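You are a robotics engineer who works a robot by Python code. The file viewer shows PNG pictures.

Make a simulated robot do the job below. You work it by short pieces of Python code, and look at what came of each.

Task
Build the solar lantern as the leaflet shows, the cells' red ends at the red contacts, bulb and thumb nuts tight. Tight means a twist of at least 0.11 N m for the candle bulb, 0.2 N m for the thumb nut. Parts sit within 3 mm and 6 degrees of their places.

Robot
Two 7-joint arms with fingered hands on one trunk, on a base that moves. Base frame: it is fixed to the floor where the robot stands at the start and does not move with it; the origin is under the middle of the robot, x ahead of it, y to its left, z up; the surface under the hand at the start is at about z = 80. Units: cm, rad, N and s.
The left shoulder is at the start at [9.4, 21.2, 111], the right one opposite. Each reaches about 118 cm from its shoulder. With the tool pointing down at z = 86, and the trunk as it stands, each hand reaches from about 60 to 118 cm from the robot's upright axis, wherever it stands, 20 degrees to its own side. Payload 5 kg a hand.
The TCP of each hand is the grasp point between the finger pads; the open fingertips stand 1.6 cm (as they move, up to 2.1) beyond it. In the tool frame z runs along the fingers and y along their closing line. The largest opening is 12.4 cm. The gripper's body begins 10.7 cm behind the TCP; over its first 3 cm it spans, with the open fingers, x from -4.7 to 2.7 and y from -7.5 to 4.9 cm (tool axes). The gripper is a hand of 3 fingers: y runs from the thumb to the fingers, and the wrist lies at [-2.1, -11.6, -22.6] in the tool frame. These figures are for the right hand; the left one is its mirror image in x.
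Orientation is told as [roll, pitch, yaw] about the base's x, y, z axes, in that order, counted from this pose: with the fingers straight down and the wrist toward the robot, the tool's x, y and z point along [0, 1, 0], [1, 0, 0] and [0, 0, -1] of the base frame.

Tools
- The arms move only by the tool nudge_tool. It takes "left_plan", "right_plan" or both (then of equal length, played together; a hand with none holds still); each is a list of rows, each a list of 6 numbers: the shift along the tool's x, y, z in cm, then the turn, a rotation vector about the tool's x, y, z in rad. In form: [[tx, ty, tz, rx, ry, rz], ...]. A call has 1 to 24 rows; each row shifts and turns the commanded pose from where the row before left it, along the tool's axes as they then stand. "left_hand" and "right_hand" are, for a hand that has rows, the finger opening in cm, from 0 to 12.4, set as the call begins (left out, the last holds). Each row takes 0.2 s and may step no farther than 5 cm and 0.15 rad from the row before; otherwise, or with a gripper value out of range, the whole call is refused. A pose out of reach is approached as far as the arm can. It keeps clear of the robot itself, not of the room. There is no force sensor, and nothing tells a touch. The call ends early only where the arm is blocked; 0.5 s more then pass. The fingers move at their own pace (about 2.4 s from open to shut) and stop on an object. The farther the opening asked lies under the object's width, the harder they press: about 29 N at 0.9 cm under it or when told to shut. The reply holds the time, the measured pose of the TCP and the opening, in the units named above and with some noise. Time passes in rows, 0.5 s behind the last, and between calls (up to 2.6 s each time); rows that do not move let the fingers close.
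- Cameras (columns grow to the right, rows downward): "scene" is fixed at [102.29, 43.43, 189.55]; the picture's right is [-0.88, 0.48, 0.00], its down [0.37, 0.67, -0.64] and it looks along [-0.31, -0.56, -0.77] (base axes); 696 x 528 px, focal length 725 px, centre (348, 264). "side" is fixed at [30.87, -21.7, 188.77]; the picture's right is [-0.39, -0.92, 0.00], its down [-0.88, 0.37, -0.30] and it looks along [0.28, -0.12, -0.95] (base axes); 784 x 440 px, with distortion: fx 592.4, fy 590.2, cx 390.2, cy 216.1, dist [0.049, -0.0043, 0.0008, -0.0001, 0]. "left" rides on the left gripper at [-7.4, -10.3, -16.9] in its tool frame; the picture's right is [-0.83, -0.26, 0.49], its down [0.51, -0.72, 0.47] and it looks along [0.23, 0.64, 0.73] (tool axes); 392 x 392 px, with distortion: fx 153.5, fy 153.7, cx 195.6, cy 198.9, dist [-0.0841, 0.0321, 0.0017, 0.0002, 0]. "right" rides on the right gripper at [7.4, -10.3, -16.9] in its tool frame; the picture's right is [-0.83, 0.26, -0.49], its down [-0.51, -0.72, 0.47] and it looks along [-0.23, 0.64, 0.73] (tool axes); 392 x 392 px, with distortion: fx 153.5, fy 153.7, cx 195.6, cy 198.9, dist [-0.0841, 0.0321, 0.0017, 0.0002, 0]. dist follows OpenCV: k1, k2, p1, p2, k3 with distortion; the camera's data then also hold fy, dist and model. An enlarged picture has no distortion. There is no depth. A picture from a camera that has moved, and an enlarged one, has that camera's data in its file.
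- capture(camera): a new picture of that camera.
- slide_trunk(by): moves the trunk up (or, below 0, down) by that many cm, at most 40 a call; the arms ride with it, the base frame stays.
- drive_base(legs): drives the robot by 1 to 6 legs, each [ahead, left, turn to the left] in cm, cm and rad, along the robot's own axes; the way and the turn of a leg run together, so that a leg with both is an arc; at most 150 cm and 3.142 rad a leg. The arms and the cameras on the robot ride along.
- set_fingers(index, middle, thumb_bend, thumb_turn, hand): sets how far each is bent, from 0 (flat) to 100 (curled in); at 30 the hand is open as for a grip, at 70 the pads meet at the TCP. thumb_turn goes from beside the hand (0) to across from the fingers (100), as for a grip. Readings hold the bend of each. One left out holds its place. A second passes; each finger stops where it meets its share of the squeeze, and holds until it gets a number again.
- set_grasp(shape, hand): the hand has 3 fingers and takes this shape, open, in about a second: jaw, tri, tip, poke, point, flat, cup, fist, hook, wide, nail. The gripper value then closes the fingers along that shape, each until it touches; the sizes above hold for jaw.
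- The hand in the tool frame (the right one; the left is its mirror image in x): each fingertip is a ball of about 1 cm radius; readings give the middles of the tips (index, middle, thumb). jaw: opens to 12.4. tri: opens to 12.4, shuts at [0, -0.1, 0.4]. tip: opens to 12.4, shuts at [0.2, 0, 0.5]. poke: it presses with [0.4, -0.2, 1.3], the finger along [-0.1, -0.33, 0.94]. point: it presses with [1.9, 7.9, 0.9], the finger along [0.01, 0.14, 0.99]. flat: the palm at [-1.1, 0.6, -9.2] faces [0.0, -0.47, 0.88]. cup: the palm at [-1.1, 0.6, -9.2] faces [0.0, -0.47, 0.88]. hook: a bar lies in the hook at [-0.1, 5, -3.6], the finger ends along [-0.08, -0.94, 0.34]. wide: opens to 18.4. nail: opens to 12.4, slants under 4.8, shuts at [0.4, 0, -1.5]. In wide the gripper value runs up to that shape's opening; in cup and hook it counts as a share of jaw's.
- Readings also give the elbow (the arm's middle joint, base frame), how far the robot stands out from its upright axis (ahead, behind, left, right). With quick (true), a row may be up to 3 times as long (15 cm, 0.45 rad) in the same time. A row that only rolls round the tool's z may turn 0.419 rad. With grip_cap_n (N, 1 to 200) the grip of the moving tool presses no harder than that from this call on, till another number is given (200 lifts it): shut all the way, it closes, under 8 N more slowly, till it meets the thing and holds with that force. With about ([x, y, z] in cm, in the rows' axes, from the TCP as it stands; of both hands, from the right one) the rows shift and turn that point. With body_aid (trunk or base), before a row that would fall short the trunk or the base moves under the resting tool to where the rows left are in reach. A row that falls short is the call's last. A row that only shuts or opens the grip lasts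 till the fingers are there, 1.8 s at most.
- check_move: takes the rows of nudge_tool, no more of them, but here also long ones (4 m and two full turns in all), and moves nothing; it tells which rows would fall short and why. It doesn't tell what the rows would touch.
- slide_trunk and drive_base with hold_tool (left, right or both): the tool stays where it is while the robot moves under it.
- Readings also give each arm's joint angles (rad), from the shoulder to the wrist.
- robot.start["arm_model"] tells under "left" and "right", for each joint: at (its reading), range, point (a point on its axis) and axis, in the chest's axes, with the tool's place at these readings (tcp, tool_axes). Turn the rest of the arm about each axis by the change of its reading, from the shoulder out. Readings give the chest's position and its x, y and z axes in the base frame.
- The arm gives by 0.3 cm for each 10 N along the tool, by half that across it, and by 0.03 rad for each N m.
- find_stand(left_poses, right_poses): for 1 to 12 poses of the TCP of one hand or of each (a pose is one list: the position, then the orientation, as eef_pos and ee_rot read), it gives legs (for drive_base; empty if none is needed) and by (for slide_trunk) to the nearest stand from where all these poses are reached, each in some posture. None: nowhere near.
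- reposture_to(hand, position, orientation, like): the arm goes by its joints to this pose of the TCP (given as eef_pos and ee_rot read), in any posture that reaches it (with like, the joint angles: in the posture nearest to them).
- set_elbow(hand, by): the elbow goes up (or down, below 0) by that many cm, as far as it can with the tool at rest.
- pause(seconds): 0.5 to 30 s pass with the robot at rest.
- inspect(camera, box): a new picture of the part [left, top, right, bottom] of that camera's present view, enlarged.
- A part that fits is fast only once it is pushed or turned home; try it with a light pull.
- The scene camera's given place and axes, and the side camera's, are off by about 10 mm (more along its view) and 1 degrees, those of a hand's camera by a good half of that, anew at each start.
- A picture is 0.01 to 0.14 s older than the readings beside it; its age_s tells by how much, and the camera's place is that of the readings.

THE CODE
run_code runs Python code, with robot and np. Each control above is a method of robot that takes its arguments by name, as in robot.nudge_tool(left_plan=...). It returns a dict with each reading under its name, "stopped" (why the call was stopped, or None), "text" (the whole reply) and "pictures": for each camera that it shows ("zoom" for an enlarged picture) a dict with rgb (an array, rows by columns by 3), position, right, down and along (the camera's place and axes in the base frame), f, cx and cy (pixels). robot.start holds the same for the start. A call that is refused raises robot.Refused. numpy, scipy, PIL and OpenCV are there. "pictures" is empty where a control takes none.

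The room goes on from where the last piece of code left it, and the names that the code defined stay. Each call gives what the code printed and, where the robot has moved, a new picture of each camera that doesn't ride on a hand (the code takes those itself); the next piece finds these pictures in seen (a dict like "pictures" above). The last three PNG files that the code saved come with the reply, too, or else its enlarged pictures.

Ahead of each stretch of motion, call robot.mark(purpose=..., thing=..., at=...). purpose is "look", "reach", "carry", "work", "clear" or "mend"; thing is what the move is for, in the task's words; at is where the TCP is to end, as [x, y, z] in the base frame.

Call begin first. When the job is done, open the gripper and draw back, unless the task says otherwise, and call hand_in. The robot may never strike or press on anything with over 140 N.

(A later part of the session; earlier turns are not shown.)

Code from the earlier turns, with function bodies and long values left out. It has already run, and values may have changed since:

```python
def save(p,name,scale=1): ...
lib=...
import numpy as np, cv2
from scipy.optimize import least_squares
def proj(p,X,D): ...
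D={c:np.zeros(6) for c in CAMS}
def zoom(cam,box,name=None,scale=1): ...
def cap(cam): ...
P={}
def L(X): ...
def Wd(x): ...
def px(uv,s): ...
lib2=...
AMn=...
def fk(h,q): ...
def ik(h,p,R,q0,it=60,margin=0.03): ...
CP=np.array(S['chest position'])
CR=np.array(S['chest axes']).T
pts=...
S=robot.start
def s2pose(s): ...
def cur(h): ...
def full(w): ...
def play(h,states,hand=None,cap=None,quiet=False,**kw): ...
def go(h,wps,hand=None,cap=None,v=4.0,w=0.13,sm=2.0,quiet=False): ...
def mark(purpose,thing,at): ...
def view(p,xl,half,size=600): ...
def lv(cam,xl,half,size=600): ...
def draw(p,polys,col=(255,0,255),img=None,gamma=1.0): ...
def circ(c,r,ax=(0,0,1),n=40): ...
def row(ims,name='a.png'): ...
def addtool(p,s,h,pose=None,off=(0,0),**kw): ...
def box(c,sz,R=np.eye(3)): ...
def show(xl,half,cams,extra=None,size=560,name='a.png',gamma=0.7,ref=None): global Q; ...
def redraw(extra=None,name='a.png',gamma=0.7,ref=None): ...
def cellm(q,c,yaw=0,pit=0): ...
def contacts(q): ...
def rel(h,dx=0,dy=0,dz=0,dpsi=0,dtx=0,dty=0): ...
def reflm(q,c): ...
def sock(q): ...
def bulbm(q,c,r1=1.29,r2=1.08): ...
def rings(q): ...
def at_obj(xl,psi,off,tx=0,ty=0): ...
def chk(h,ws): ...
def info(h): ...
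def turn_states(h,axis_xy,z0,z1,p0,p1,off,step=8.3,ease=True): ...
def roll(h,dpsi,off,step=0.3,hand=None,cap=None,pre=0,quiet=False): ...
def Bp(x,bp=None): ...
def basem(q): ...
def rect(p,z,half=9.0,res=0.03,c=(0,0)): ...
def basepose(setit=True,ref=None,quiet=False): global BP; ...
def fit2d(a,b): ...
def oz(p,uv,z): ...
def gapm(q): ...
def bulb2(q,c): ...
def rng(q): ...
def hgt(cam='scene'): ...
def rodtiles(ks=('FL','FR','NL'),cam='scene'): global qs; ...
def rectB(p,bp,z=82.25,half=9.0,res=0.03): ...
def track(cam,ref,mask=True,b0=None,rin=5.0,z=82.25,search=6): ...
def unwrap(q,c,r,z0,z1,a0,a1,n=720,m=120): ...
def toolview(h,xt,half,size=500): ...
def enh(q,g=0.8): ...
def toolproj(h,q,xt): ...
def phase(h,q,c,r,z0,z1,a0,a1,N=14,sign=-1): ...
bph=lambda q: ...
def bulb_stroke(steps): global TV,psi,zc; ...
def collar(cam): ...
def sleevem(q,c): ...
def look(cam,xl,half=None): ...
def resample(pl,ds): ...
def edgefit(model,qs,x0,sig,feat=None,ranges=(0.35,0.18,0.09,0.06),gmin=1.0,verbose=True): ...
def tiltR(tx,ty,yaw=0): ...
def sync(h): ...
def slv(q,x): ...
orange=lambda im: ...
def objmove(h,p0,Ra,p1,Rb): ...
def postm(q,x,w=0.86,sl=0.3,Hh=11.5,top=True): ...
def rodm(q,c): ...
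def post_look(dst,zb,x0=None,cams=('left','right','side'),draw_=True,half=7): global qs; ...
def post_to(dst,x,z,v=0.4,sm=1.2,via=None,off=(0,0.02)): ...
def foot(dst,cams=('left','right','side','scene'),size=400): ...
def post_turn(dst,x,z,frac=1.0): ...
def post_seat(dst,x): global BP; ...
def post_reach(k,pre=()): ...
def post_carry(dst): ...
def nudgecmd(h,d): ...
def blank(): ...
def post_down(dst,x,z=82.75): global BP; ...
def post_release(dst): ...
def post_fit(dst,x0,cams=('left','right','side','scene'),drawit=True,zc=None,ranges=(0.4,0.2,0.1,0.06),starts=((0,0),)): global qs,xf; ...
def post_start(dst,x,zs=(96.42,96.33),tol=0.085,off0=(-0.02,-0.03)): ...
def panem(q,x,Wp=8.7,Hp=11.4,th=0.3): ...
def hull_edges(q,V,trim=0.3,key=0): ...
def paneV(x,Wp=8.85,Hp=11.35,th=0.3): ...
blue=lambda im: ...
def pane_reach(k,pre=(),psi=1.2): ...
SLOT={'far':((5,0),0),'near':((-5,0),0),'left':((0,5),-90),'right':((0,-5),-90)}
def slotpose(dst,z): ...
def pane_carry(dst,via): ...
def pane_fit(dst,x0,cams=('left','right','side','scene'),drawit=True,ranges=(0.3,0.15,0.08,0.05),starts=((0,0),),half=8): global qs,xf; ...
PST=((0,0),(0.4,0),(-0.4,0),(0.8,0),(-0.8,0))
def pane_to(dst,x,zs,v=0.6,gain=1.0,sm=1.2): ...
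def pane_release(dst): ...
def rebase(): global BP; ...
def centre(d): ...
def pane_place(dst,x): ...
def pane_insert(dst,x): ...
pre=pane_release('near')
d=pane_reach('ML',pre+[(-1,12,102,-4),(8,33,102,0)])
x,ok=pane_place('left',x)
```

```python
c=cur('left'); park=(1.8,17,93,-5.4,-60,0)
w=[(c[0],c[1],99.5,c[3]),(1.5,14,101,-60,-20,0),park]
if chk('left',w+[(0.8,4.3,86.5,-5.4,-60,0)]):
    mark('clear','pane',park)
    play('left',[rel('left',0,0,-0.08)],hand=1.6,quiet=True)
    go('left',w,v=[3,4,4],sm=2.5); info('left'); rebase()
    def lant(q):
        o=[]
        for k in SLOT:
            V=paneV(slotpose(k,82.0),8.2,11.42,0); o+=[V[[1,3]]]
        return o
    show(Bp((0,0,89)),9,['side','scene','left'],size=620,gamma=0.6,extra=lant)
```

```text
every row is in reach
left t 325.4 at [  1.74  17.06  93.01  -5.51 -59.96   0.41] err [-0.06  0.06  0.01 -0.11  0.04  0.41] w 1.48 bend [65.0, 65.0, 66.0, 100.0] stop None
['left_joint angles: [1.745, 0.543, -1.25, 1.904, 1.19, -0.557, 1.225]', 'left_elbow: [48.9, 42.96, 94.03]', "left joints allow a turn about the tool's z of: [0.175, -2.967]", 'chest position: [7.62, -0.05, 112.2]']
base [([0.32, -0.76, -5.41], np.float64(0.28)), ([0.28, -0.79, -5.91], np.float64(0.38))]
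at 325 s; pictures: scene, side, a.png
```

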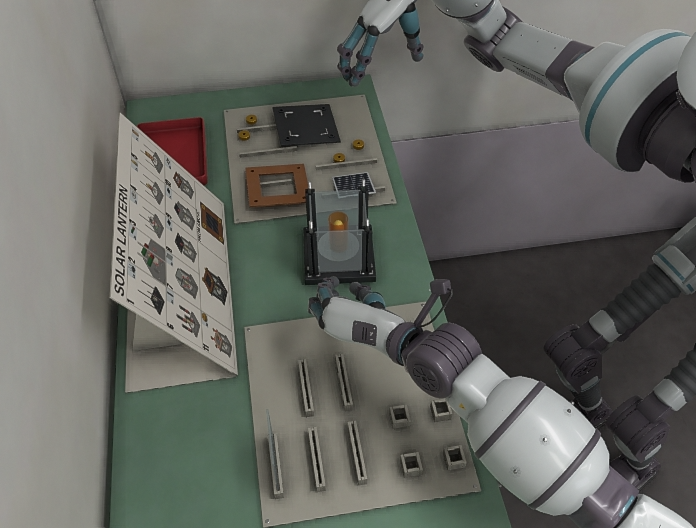

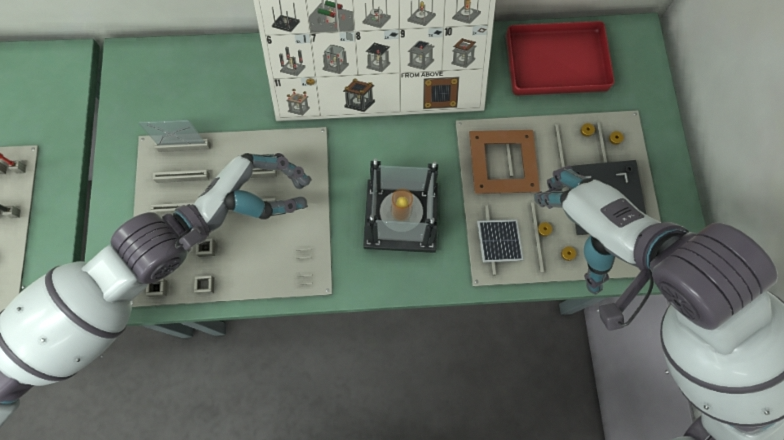

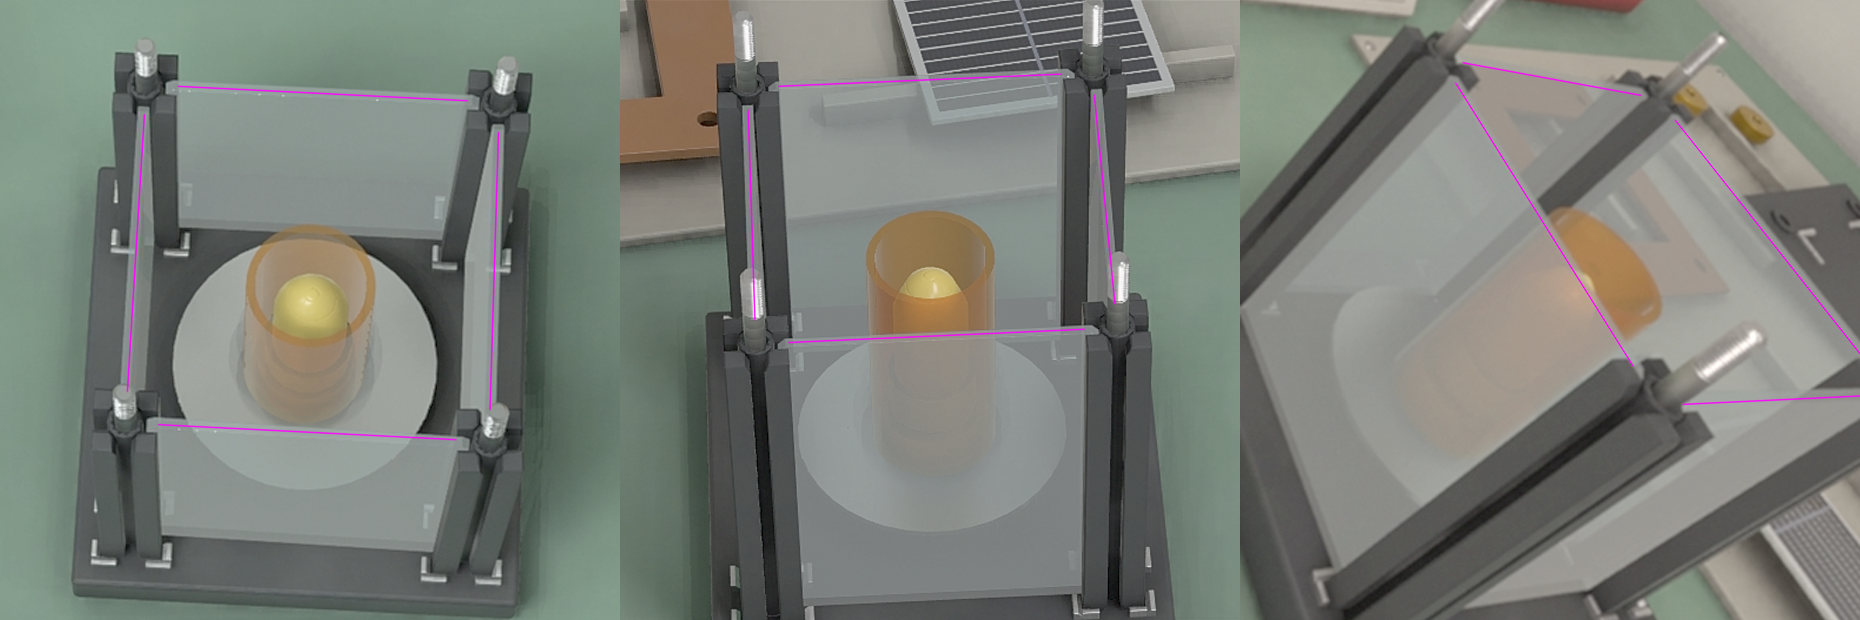

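```python
a=cap('scene'); b=cap('side'); c=cap('right')
save(a,'a.png',2); save(b,'b.png',2); save(c,'c.png',2)
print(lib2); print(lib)
```

```text
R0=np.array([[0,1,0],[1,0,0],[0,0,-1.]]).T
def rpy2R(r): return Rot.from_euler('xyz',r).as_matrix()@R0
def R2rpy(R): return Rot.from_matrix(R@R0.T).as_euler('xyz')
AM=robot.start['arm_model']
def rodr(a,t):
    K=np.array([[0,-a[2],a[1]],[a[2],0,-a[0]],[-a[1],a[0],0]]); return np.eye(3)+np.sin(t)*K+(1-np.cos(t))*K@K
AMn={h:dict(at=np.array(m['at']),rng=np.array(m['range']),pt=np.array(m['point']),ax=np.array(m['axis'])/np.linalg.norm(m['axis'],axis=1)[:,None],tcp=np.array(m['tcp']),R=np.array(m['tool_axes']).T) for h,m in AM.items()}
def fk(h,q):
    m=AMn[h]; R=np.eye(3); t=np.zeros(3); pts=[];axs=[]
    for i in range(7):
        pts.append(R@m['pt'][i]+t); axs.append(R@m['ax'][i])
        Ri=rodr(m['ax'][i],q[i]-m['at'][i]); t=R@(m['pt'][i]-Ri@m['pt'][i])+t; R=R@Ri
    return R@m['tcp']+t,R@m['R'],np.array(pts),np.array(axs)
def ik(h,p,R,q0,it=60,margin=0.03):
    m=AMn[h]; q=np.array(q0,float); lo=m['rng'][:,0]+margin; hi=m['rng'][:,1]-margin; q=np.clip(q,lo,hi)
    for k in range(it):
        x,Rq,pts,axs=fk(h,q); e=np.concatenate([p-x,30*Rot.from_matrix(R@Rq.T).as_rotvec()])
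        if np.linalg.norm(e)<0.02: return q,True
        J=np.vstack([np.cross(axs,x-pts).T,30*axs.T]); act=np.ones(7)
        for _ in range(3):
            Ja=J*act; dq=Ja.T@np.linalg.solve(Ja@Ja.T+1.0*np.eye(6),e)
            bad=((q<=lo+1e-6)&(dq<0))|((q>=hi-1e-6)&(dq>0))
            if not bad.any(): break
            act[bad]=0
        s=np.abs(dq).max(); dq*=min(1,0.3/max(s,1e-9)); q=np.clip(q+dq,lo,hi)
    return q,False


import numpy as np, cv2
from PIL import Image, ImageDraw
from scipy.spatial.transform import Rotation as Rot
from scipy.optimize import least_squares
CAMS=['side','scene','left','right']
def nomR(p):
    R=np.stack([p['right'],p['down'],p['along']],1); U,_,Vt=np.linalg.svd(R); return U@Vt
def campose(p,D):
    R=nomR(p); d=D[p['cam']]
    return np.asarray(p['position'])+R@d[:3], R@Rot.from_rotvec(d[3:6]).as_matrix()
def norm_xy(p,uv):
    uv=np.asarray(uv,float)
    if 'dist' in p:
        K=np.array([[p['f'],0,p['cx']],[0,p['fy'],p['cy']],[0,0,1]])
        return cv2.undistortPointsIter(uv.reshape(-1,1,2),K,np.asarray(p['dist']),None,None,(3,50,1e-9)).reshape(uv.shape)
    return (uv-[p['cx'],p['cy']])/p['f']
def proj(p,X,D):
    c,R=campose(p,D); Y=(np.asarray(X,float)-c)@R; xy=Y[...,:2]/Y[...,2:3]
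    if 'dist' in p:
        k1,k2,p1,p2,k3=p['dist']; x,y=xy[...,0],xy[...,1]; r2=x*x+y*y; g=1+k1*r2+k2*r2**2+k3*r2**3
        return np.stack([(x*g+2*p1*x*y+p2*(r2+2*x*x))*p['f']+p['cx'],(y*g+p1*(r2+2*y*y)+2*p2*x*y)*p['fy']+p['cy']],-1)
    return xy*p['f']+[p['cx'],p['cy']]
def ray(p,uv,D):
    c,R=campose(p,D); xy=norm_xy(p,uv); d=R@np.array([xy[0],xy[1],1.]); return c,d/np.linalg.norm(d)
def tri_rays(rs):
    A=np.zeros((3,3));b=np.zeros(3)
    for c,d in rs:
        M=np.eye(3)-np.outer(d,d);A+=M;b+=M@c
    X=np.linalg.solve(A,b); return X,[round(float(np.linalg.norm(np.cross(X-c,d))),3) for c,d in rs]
at 325 s; pictures: a.png, b.png, c.png
```

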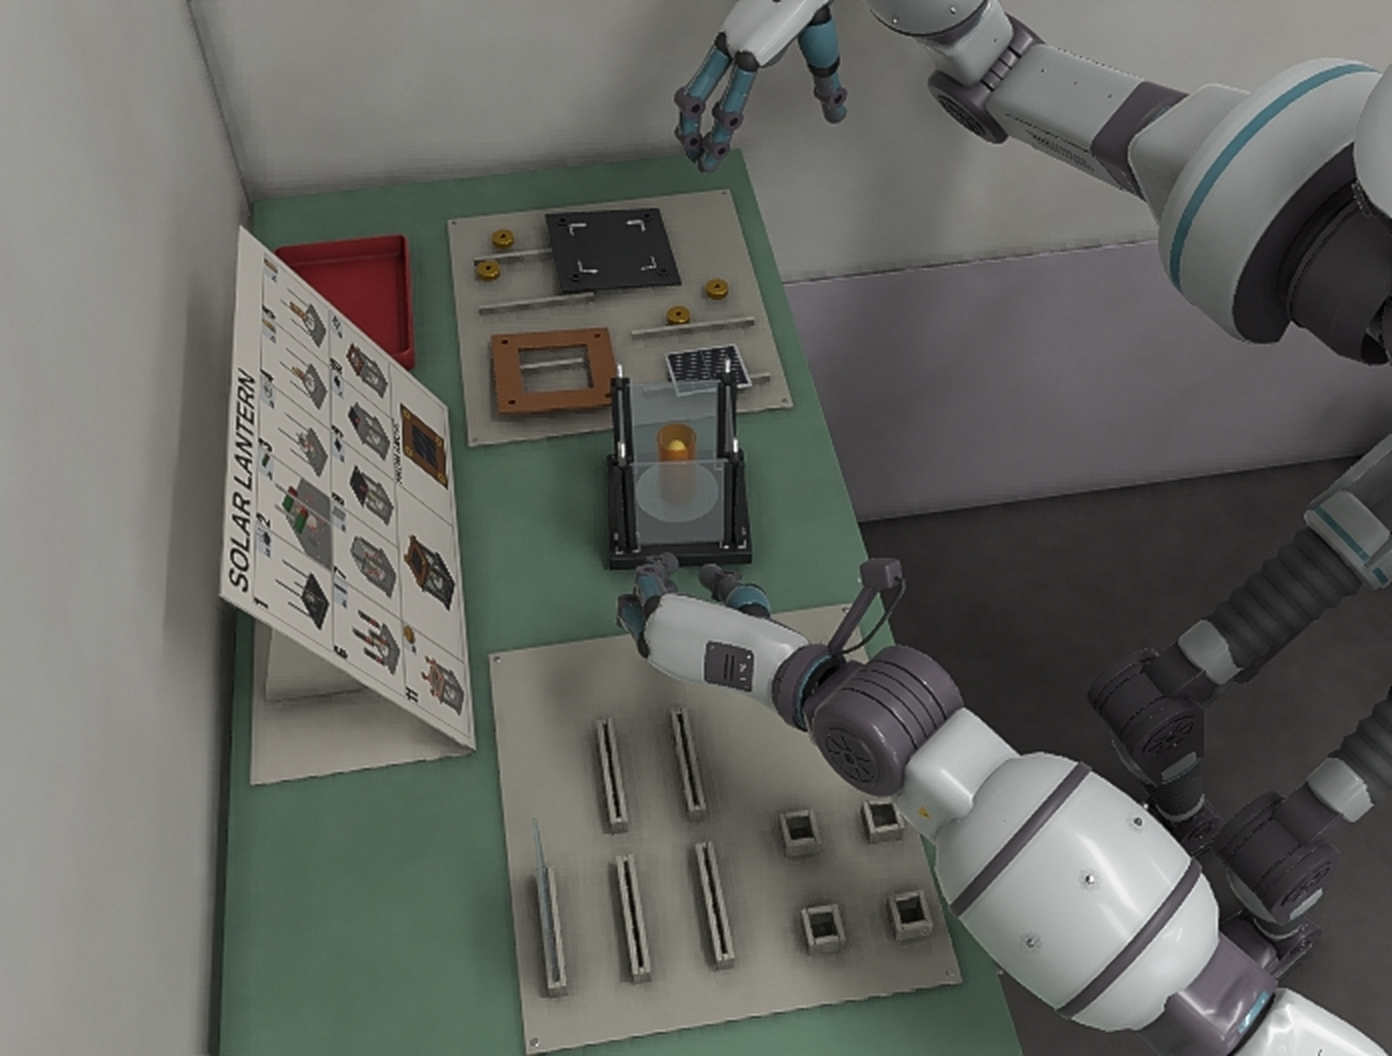

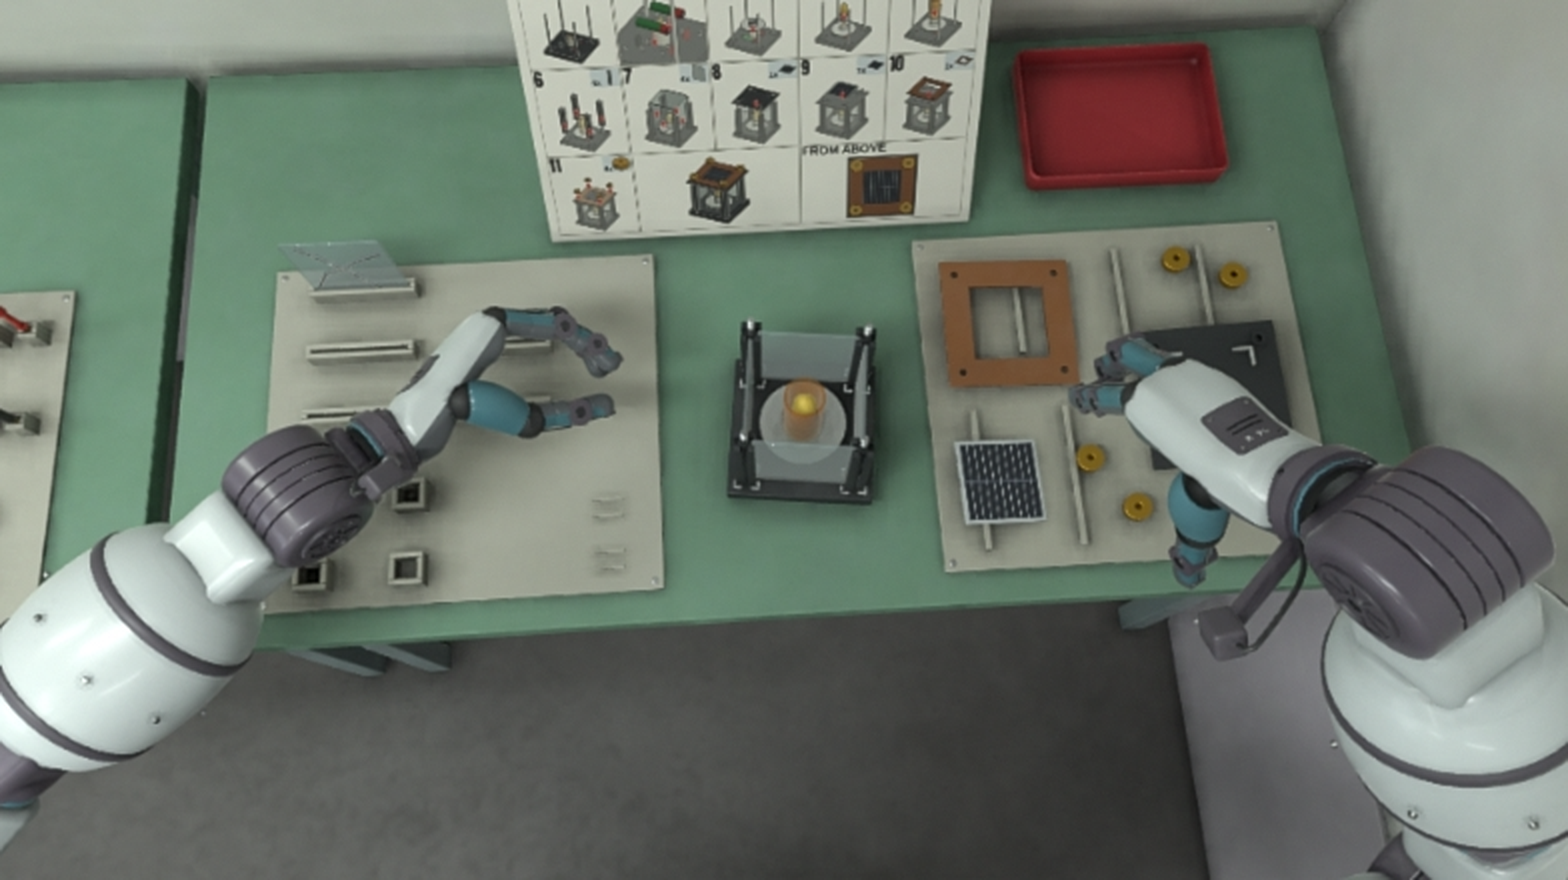

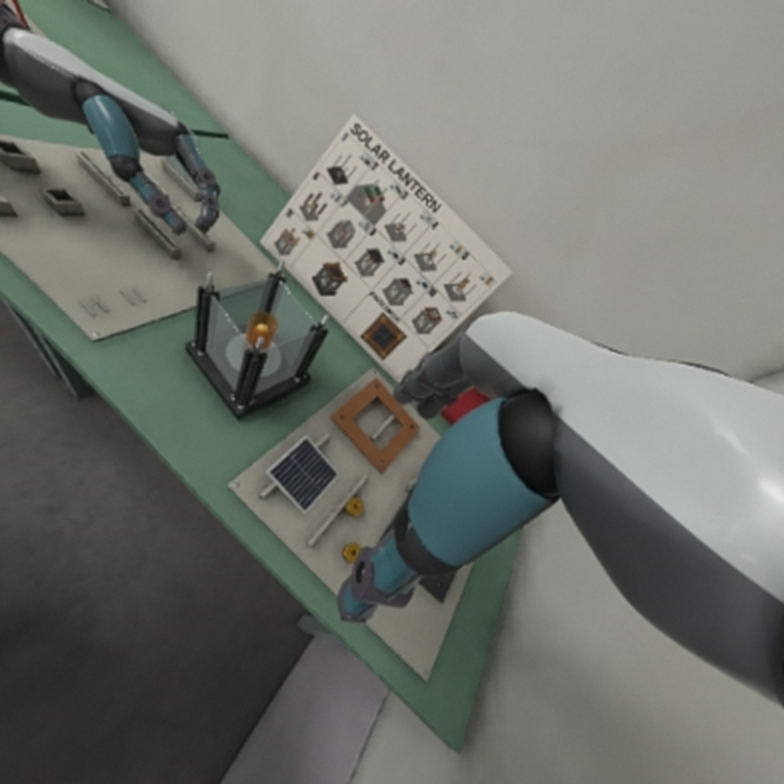

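```python
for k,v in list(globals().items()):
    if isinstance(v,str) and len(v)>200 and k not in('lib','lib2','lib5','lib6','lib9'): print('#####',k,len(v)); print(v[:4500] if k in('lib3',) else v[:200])
z1=zoom('side',[340,20,500,115]); save(z1,'a.png',2)
z2=zoom('scene',[215,85,405,230]); save(z2,'b.png',2)
z3=zoom('scene',[265,95,350,155]); save(z3,'c.png',2)
```

```text
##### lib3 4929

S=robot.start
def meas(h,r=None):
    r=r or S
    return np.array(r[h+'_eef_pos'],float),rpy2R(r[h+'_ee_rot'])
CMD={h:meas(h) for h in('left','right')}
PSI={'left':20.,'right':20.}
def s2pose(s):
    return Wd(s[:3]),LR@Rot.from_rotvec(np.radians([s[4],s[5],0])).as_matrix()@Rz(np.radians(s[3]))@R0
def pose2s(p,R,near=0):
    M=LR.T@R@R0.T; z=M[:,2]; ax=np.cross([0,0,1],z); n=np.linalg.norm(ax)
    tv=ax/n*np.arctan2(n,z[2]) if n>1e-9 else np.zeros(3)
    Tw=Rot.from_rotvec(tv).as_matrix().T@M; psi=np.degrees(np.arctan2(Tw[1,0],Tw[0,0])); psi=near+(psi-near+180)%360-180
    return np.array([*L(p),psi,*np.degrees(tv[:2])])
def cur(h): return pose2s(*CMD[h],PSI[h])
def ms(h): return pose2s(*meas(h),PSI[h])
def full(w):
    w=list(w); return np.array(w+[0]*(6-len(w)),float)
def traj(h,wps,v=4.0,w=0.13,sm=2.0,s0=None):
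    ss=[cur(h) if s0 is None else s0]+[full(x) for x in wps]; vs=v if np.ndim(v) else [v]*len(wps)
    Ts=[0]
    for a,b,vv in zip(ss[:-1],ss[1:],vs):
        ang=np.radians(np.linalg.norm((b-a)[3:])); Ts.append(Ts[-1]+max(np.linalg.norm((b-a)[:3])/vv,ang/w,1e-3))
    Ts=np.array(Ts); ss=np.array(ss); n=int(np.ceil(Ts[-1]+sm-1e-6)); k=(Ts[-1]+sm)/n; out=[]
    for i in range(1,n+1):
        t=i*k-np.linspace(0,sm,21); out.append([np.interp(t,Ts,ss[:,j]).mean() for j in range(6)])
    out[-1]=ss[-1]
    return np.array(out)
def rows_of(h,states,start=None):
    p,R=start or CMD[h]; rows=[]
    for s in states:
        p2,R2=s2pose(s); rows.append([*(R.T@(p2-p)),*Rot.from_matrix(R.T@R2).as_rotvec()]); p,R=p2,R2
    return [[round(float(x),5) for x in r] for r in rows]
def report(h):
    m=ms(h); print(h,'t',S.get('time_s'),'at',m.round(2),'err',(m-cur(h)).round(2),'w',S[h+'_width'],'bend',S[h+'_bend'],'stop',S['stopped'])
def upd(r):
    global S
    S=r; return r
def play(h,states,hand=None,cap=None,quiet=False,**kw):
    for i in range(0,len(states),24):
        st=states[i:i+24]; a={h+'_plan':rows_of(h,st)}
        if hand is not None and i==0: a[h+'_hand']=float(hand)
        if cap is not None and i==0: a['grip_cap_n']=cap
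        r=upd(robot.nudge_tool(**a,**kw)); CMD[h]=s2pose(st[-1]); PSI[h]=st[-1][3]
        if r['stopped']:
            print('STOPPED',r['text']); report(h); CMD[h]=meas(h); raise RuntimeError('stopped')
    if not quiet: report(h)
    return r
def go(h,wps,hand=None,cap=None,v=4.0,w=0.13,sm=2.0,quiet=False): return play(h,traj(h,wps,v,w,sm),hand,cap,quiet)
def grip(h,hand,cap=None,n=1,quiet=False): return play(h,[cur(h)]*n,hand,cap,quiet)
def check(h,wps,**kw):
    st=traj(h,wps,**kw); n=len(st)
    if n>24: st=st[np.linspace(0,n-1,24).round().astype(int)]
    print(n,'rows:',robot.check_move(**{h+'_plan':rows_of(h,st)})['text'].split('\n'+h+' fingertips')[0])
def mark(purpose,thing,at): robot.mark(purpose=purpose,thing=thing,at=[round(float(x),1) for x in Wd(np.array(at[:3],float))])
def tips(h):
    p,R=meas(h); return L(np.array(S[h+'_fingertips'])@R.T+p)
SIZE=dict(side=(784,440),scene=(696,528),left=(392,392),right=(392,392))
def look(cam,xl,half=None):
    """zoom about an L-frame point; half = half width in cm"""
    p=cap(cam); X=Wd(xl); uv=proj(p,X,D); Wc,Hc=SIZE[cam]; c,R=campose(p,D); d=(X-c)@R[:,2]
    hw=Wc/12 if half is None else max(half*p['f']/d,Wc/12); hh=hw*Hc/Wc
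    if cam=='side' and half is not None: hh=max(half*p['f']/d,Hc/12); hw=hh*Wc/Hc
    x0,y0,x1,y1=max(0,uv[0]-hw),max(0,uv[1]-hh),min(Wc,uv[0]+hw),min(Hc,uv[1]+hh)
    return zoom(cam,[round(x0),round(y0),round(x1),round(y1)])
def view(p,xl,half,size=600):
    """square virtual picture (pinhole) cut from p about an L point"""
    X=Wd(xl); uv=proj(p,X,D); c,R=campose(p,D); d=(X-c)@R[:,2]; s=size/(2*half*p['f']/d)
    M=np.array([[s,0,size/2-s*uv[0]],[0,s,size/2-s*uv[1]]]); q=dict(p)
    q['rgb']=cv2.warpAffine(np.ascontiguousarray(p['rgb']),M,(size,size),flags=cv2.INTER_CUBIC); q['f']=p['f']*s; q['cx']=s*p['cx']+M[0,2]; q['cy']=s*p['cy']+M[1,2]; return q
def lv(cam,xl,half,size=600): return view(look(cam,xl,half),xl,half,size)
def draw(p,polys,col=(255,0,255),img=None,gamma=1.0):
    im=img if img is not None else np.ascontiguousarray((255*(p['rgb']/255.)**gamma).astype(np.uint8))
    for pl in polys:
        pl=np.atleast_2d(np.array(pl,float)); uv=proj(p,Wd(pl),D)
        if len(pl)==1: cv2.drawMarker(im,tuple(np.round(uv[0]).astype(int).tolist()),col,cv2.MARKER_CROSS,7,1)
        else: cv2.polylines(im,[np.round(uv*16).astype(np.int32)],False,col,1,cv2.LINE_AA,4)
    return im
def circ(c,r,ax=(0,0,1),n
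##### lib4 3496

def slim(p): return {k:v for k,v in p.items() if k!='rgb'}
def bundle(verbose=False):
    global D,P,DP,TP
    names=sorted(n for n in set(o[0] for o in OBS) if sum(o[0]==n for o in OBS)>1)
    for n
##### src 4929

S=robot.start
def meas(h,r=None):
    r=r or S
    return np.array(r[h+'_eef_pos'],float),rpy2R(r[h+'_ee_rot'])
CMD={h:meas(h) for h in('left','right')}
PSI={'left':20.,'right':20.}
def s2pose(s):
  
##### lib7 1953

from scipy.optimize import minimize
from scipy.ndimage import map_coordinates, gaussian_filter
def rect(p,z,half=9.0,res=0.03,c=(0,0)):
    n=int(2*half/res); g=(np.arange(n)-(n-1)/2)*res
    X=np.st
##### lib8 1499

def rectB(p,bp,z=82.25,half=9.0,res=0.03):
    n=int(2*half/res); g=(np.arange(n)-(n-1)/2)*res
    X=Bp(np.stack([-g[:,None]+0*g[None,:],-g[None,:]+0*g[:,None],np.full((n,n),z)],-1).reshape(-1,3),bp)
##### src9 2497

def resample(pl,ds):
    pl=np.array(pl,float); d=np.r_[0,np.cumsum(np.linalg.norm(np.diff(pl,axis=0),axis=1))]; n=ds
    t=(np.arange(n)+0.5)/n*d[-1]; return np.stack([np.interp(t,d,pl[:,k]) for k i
at 325 s; pictures: a.png, b.png, c.png
```

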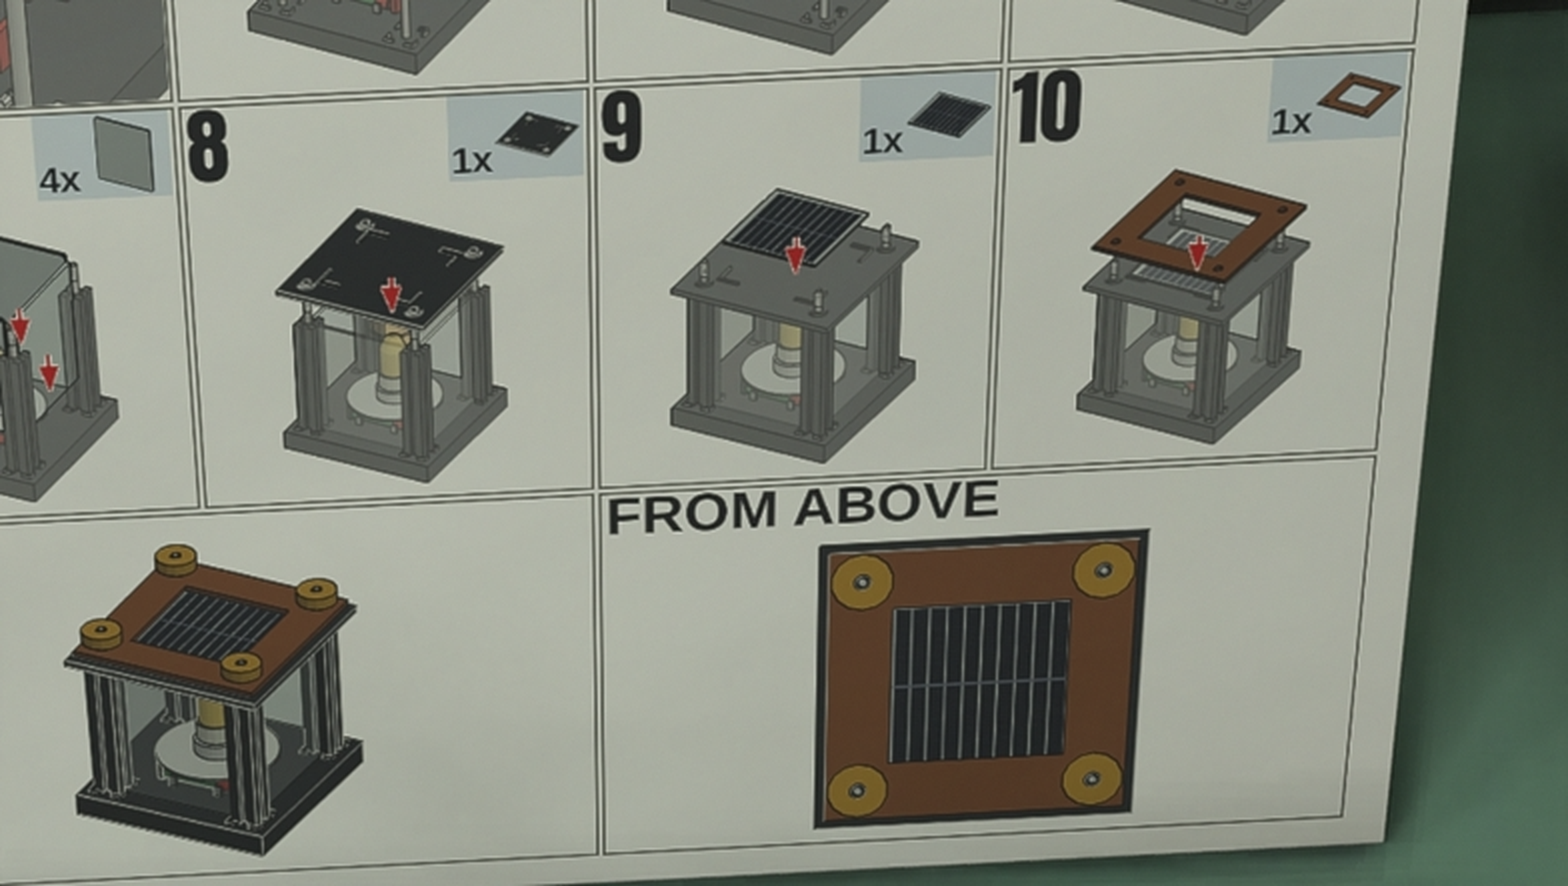

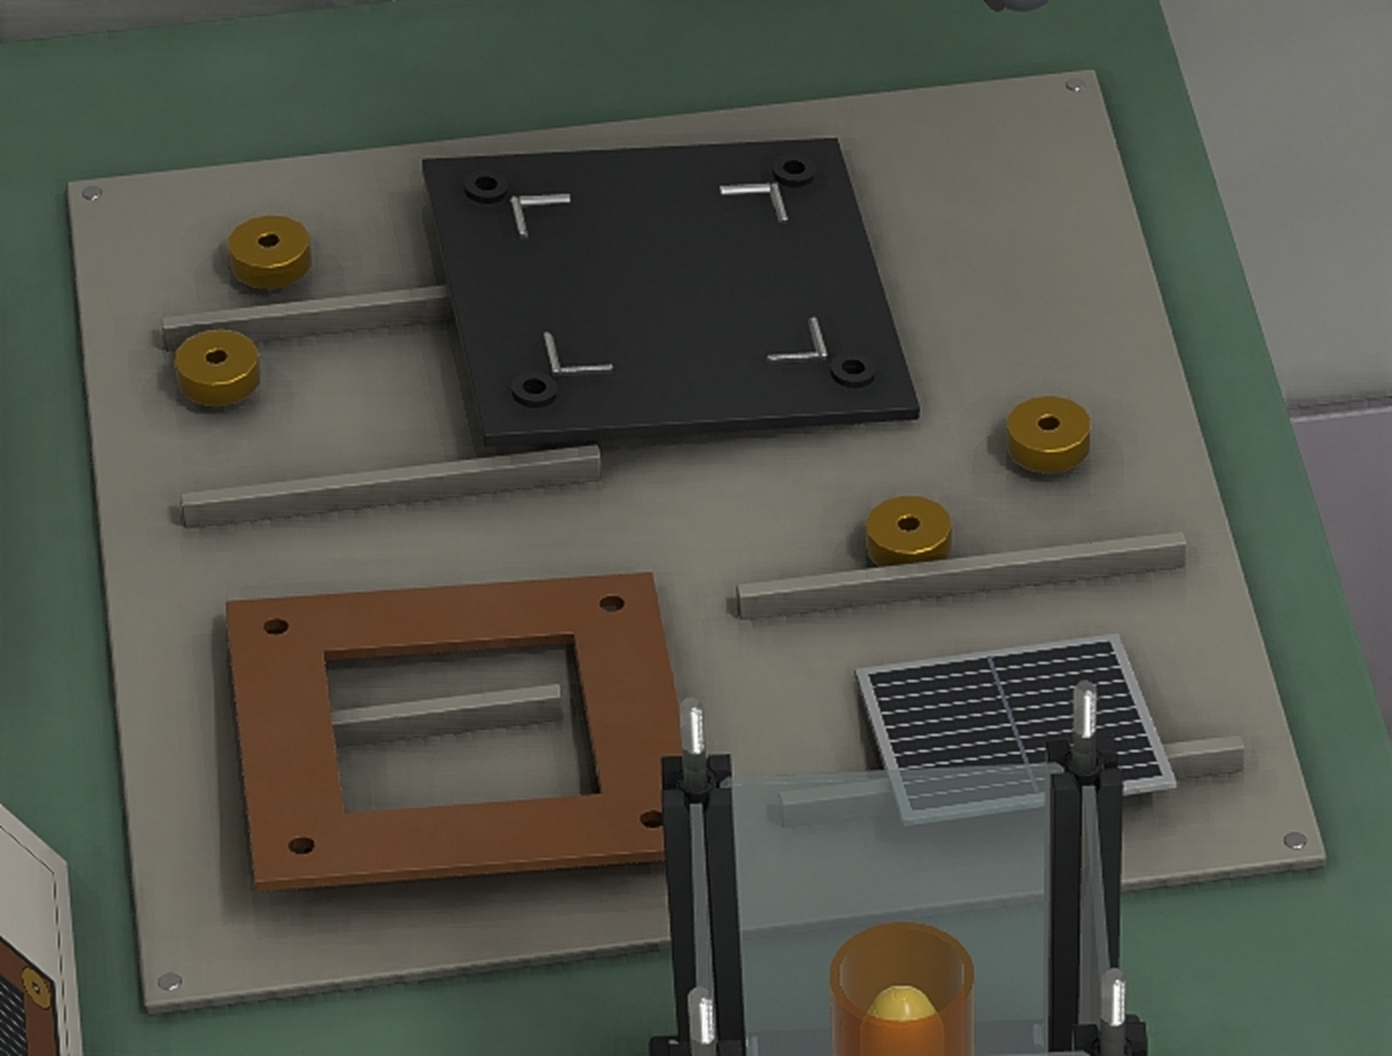

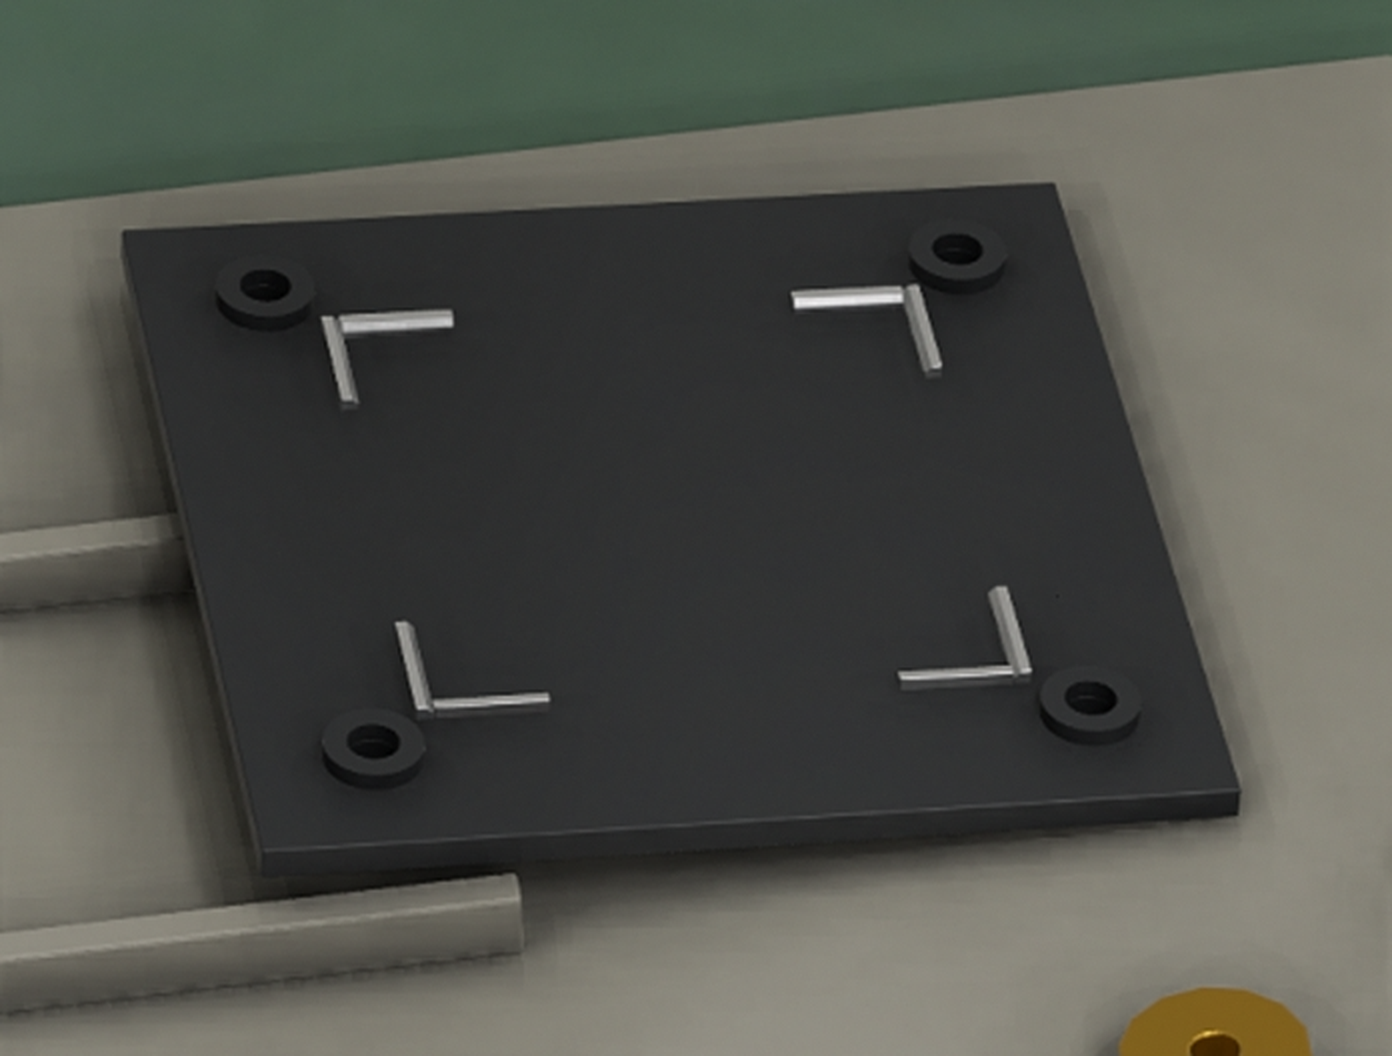

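```python
qa=z3
def rposeR(x): return tiltR(x[3],x[4],x[5])
# picked corners in the enlarged scene picture (shown at 2x)
cs_=dict(FR=(123,232),NR=(1055,183),NL=(1239,790),FL=(263,850)); hs_=dict(FR=(265,286),NR=(957,249),NL=(1091,698),FL=(373,741))
SGN=dict(FL=(1,1),FR=(1,-1),NL=(-1,1),NR=(-1,-1))
qside=lv('side',[3,-40,81.8],10,800)
def res(x):
    R=rposeR(x); out=[]
    for k,uv in cs_.items(): out+=list(proj(qa,Wd(x[:3]+R@np.array([SGN[k][0]*x[6],SGN[k][1]*x[6],0])),D)-px(np.array(uv,float),2))
    for k,uv in hs_.items(): out+=list(proj(qa,Wd(x[:3]+R@np.array([SGN[k][0]*5,SGN[k][1]*5,x[7]])),D)-px(np.array(uv,float),2))
    out+=list((x[:3]+R@np.array([5,-5,x[7]])-L(P['oFR']))/0.05)
    return np.array(out)
s=least_squares(res,[2.5,-40.5,81.7,0,-6,3,6.75,0.3]); print(s.x.round(2),s.fun.round(1))
xr=s.x
def roofm(q,x,hw=None,th=0.4,hb=0.3):
    R=rposeR(x); c=np.array(x[:3]); hw=hw or RW
    out=box(c-R[:,2]*th/2,[2*hw,2*hw,th],R)
    for k,sg in SGN.items():
        o=c+R@np.array([5*sg[0],5*sg[1],hb]); out+=[circ(o,0.37,R[:,2]),circ(o,0.75,R[:,2])]
    return out
RW=xr[6]
row([draw(view(qa,xr[:3],9,800),roofm(None,xr),gamma=0.6),draw(qside,roofm(None,xr),gamma=0.6)])
R=rposeR(xr)
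for k,sg in SGN.items(): print(k,(xr[:3]+R@np.array([sg[0]*RW,sg[1]*RW,0])).round(2))
```

```text
[  2.25 -40.29  81.74   0.33  -5.8    3.17   6.78   0.3 ] [ 0.  -0.4 -0.6  0.1  0.1 -0.1 -0.1  0.3  0.4 -0.2  0.1  0.1 -0.6 -0.3  0.3 -0.  -0.8  0.6 -0.5]
FL [  8.61 -33.15  82.43]
FR [  9.36 -46.69  82.43]
NL [ -4.86 -33.9   81.06]
NR [ -4.11 -47.44  81.06]
at 325 s; pictures: a.png
```

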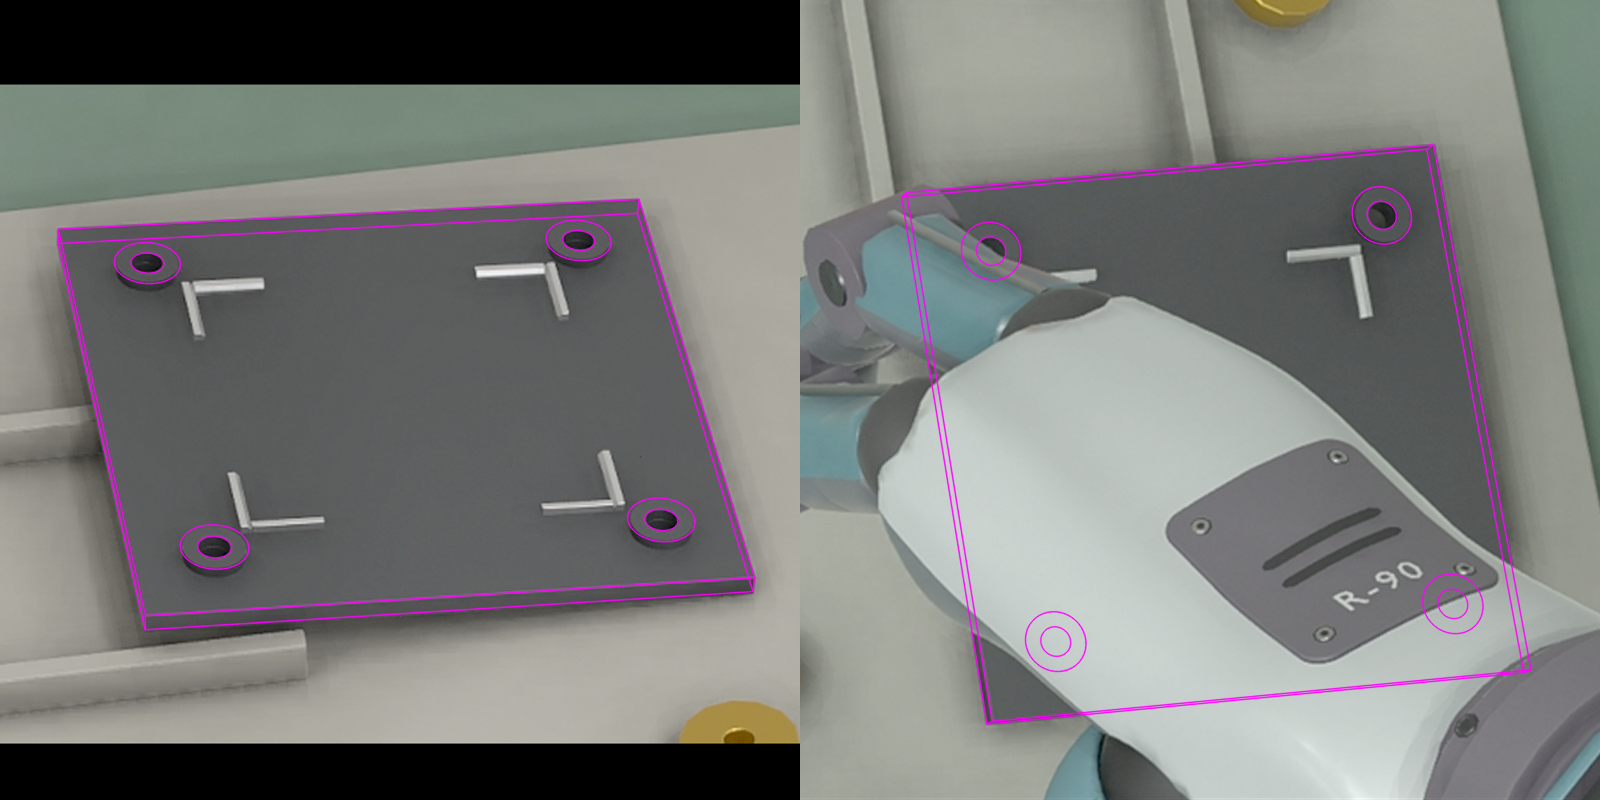

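```python
print({k:S[k] for k in S if k not in('pictures','text')})
def chestT():
    return np.array(S['chest_pos'] if 'chest_pos' in S else CP),CR
q0=np.array(S['right_joints']) if 'right_joints' in S else None
print(q0, AMn['right']['rng'])
x,R,pts,axs=fk('right',q0); print(L(CP+pts@CR.T).round(1), L(CP+CR@x).round(1))
for psi in(93.2,-86.8):
    print(psi); chk('right',[[2,-40,95,psi,0,0],[2.8,-40.3,82,psi,0.3,-5.8],[2.8,-40.3,100,psi,0,0],[0.3,-0.8,100,84.6 if psi>0 else -5.4,0,0],[0.3,-0.8,94,84.6 if psi>0 else -5.4,0,0]])
a=cap('scene'); b=cap('side')
wl=[[[x,-61,z] for x in np.linspace(-80,45,30)] for z in(0,60,80,90,100)]+[[[45,-61,z] for z in np.linspace(0,130,20)]]
row([draw(a,wl)],'a.png'); row([draw(b,wl)],'b.png')
```

```text
{'stopped': None, 'time_s': 325.4, 'left_eef_pos': [67.95, -21.3, 92.87], 'left_ee_rot': [-1.045, -0.077, -0.408], 'left_width': 1.48, 'left_shape': 'tri', 'left_bend': [65.0, 65.0, 66.0, 100.0], 'left_fingertips': [[-1.17, 1.74, 0.48], [1.27, 1.74, 0.52], [0.01, -1.92, 0.44]], 'left_joint angles': [1.745, 0.543, -1.25, 1.904, 1.19, -0.557, 1.225], 'left_elbow': [48.9, 42.96, 94.03], 'right_eef_pos': [40.51, -54.58, 107.2], 'right_ee_rot': [0.0, 0.0, 0.0], 'right_width': 12.38, 'right_shape': 'jaw', 'right_bend': [30.0, 30.0, 30.0, 97.0], 'right_fingertips': [[0.85, 7.16, 0.41], [-1.6, 7.22, 0.44], [-0.02, -7.22, 0.12]], 'right_joint angles': [0.213, 1.131, 1.292, 2.292, 1.539, -1.866, 0.307], 'right_elbow': [3.51, -65.88, 94.93], "left joints allow a turn about the tool's z of": [0.175, -2.967], 'trunk travel left (down, up)': [-30.0, 26.3], 'robot x, y, heading': [0.04, 0.28, 0.003], 'stands out': [76.8, 29.4, 51.4, 73.7], 'chest position': [7.62, -0.05, 112.2], 'chest axes': [[0.8196, 0.0, -0.5729], [0.0, 1.0, 0.0], [0.5729, 0.0, 0.8196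]]}
None [[-1.152  2.967]
 [-0.401  2.566]
 [-2.566  2.566]
 [ 0.035  2.513]
 [-2.862  2.862]
 [-2.007  2.007]
 [-3.002  3.002]]
Traceback (most recent call last):
  File "code118", line 6, in <module>
    x,R,pts,axs=fk('right',q0); print(L(CP+pts@CR.T).round(1), L(CP+CR@x).round(1))
                ~~^^^^^^^^^^^^
TypeError: 'NoneType' object is not subscriptable
at 325 s; pictures: none, as the robot has not moved
```

```python
CP=np.array(S['chest position']); CR=np.array(S['chest axes']).T
q0=np.array(S['right_joint angles'])
x,R,pts,axs=fk('right',q0); print(L(CP+pts@CR.T).round(1), L(CP+CR@x).round(1), L(S['right_elbow']))
for psi in(93.2,-86.8):
    print(psi); chk('right',[[2,-40,95,psi,0,0],[2.8,-40.3,82,psi,0.3,-5.8],[2.8,-40.3,100,psi,0,0],[0.3,-0.8,100,84.6 if psi>0 else -5.4,0,0],[0.3,-0.8,94,84.6 if psi>0 else -5.4,0,0]])
def armsim(h,wps,q=None,verbose=True):
    q=np.array(S[h+'_joint angles']) if q is None else q; s=cur(h)
    for w_ in wps:
        w_=full(w_)
        for t in np.linspace(0,1,21)[1:]:
            p,R=s2pose(s+(w_-s)*t); q,ok=ik(h,CR.T@(p-CP),CR.T@R,q)
        s=w_; x,R,pts,axs=fk(h,q); Pl=L(CP+pts@CR.T)
        if verbose: print(w_.round(1),ok,'q',q.round(2),'elbow',Pl[3].round(0),'wrist',Pl[5].round(0))
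    return q
for psi in(93.2,-86.8):
    armsim('right',[[2,-40,95,psi,0,0],[2.8,-40.3,82,psi,0.3,-5.8],[2.8,-40.3,100,psi,0,0],[0.3,-0.8,100,84.6 if psi>0 else -5.4,0,0],[0.3,-0.8,94,84.6 if psi>0 else -5.4,0,0]])
a=cap('scene'); b=cap('side')
wl=[[[x,-61,z] for x in np.linspace(-60,45,30)] for z in(0,60,80,90,100)]+[[[45,-61,z] for z in np.linspace(0,130,20)]]
row([draw(a,wl)],'a.png'); row([draw(b,wl)],'b.png')
```

```text
[[-56.2   4.5 111.1]
 [-53.3  -3.4 111.1]
 [-51.  -16.4 105.5]
 [-43.  -47.3  94.9]
 [-35.1 -43.6 106.5]
 [-22.6 -29.7 130. ]
 [-19.5 -28.5 125.6]] [-12.4 -23.6 107.4] [-43.05  -47.229  95.025]
93.2
every row is in reach
-86.8
right hand would fall short: row 3 (row 3: joint 1, 6 at its end (1 is at the shoulder); short by 1.0 cm and 0.017 rad; another posture of the arm reaches the last pose; with body_aid the robot looks for a place from which the rows are in reach)
[  2.  -40.   95.   93.2   0.    0. ] True q [ 0.24  1.36  0.78  1.38  1.97 -1.88 -1.4 ] elbow [-37. -48. 103.] wrist [  5. -51. 118.]
[  2.8 -40.3  82.   93.2   0.3  -5.8] True q [ 0.21  1.22  0.7   1.41  1.86 -1.7  -1.57] elbow [-40. -47.  97.] wrist [  3. -52. 105.]
[  2.8 -40.3 100.   93.2   0.    0. ] True q [ 0.26  1.44  0.79  1.32  2.02 -1.92 -1.38] elbow [-36. -48. 107.] wrist [  6. -52. 123.]
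[  0.3  -0.8 100.   84.6   0.    0. ] True q [ 0.13  1.77  0.61  1.98  2.18 -1.09 -0.69] elbow [-30. -44. 120.] wrist [  1. -13. 123.]
[ 0.3 -0.8 94.  84.6  0.   0. ] True q [ 0.06  1.75  0.57  2.01  2.13 -1.   -0.73] elbow [-29. -44. 118.] wrist [  1. -13. 117.]
[  2.  -40.   95.  -86.8   0.    0. ] True q [-0.99  1.43  1.74  1.92  1.02 -1.98  1.92] elbow [-40. -49. 112.] wrist [ -1. -29. 118.]
[  2.8 -40.3  82.  -86.8   0.3  -5.8] True q [-1.11  1.4   1.54  1.95  0.93 -1.66  2.15] elbow [-41. -50. 112.] wrist [ -2. -29. 104.]
[  2.8 -40.3 100.  -86.8   0.    0. ] False q [-1.12  1.43  1.95  1.9   1.04 -1.98  1.86] elbow [-40. -49. 113.] wrist [ -1. -30. 122.]
[  0.3  -0.8 100.   -5.4   0.    0. ] True q [-1.09  1.77  2.01  2.32  1.13 -1.68  1.3 ] elbow [-25. -42. 111.] wrist [-11.  -2. 123.]
[ 0.3 -0.8 94.  -5.4  0.   0. ] True q [-1.12  1.74  1.89  2.35  1.03 -1.57  1.36] elbow [-26. -43. 110.] wrist [-11.  -2. 117.]
at 325 s; pictures: scene, side, a.png, b.png
```

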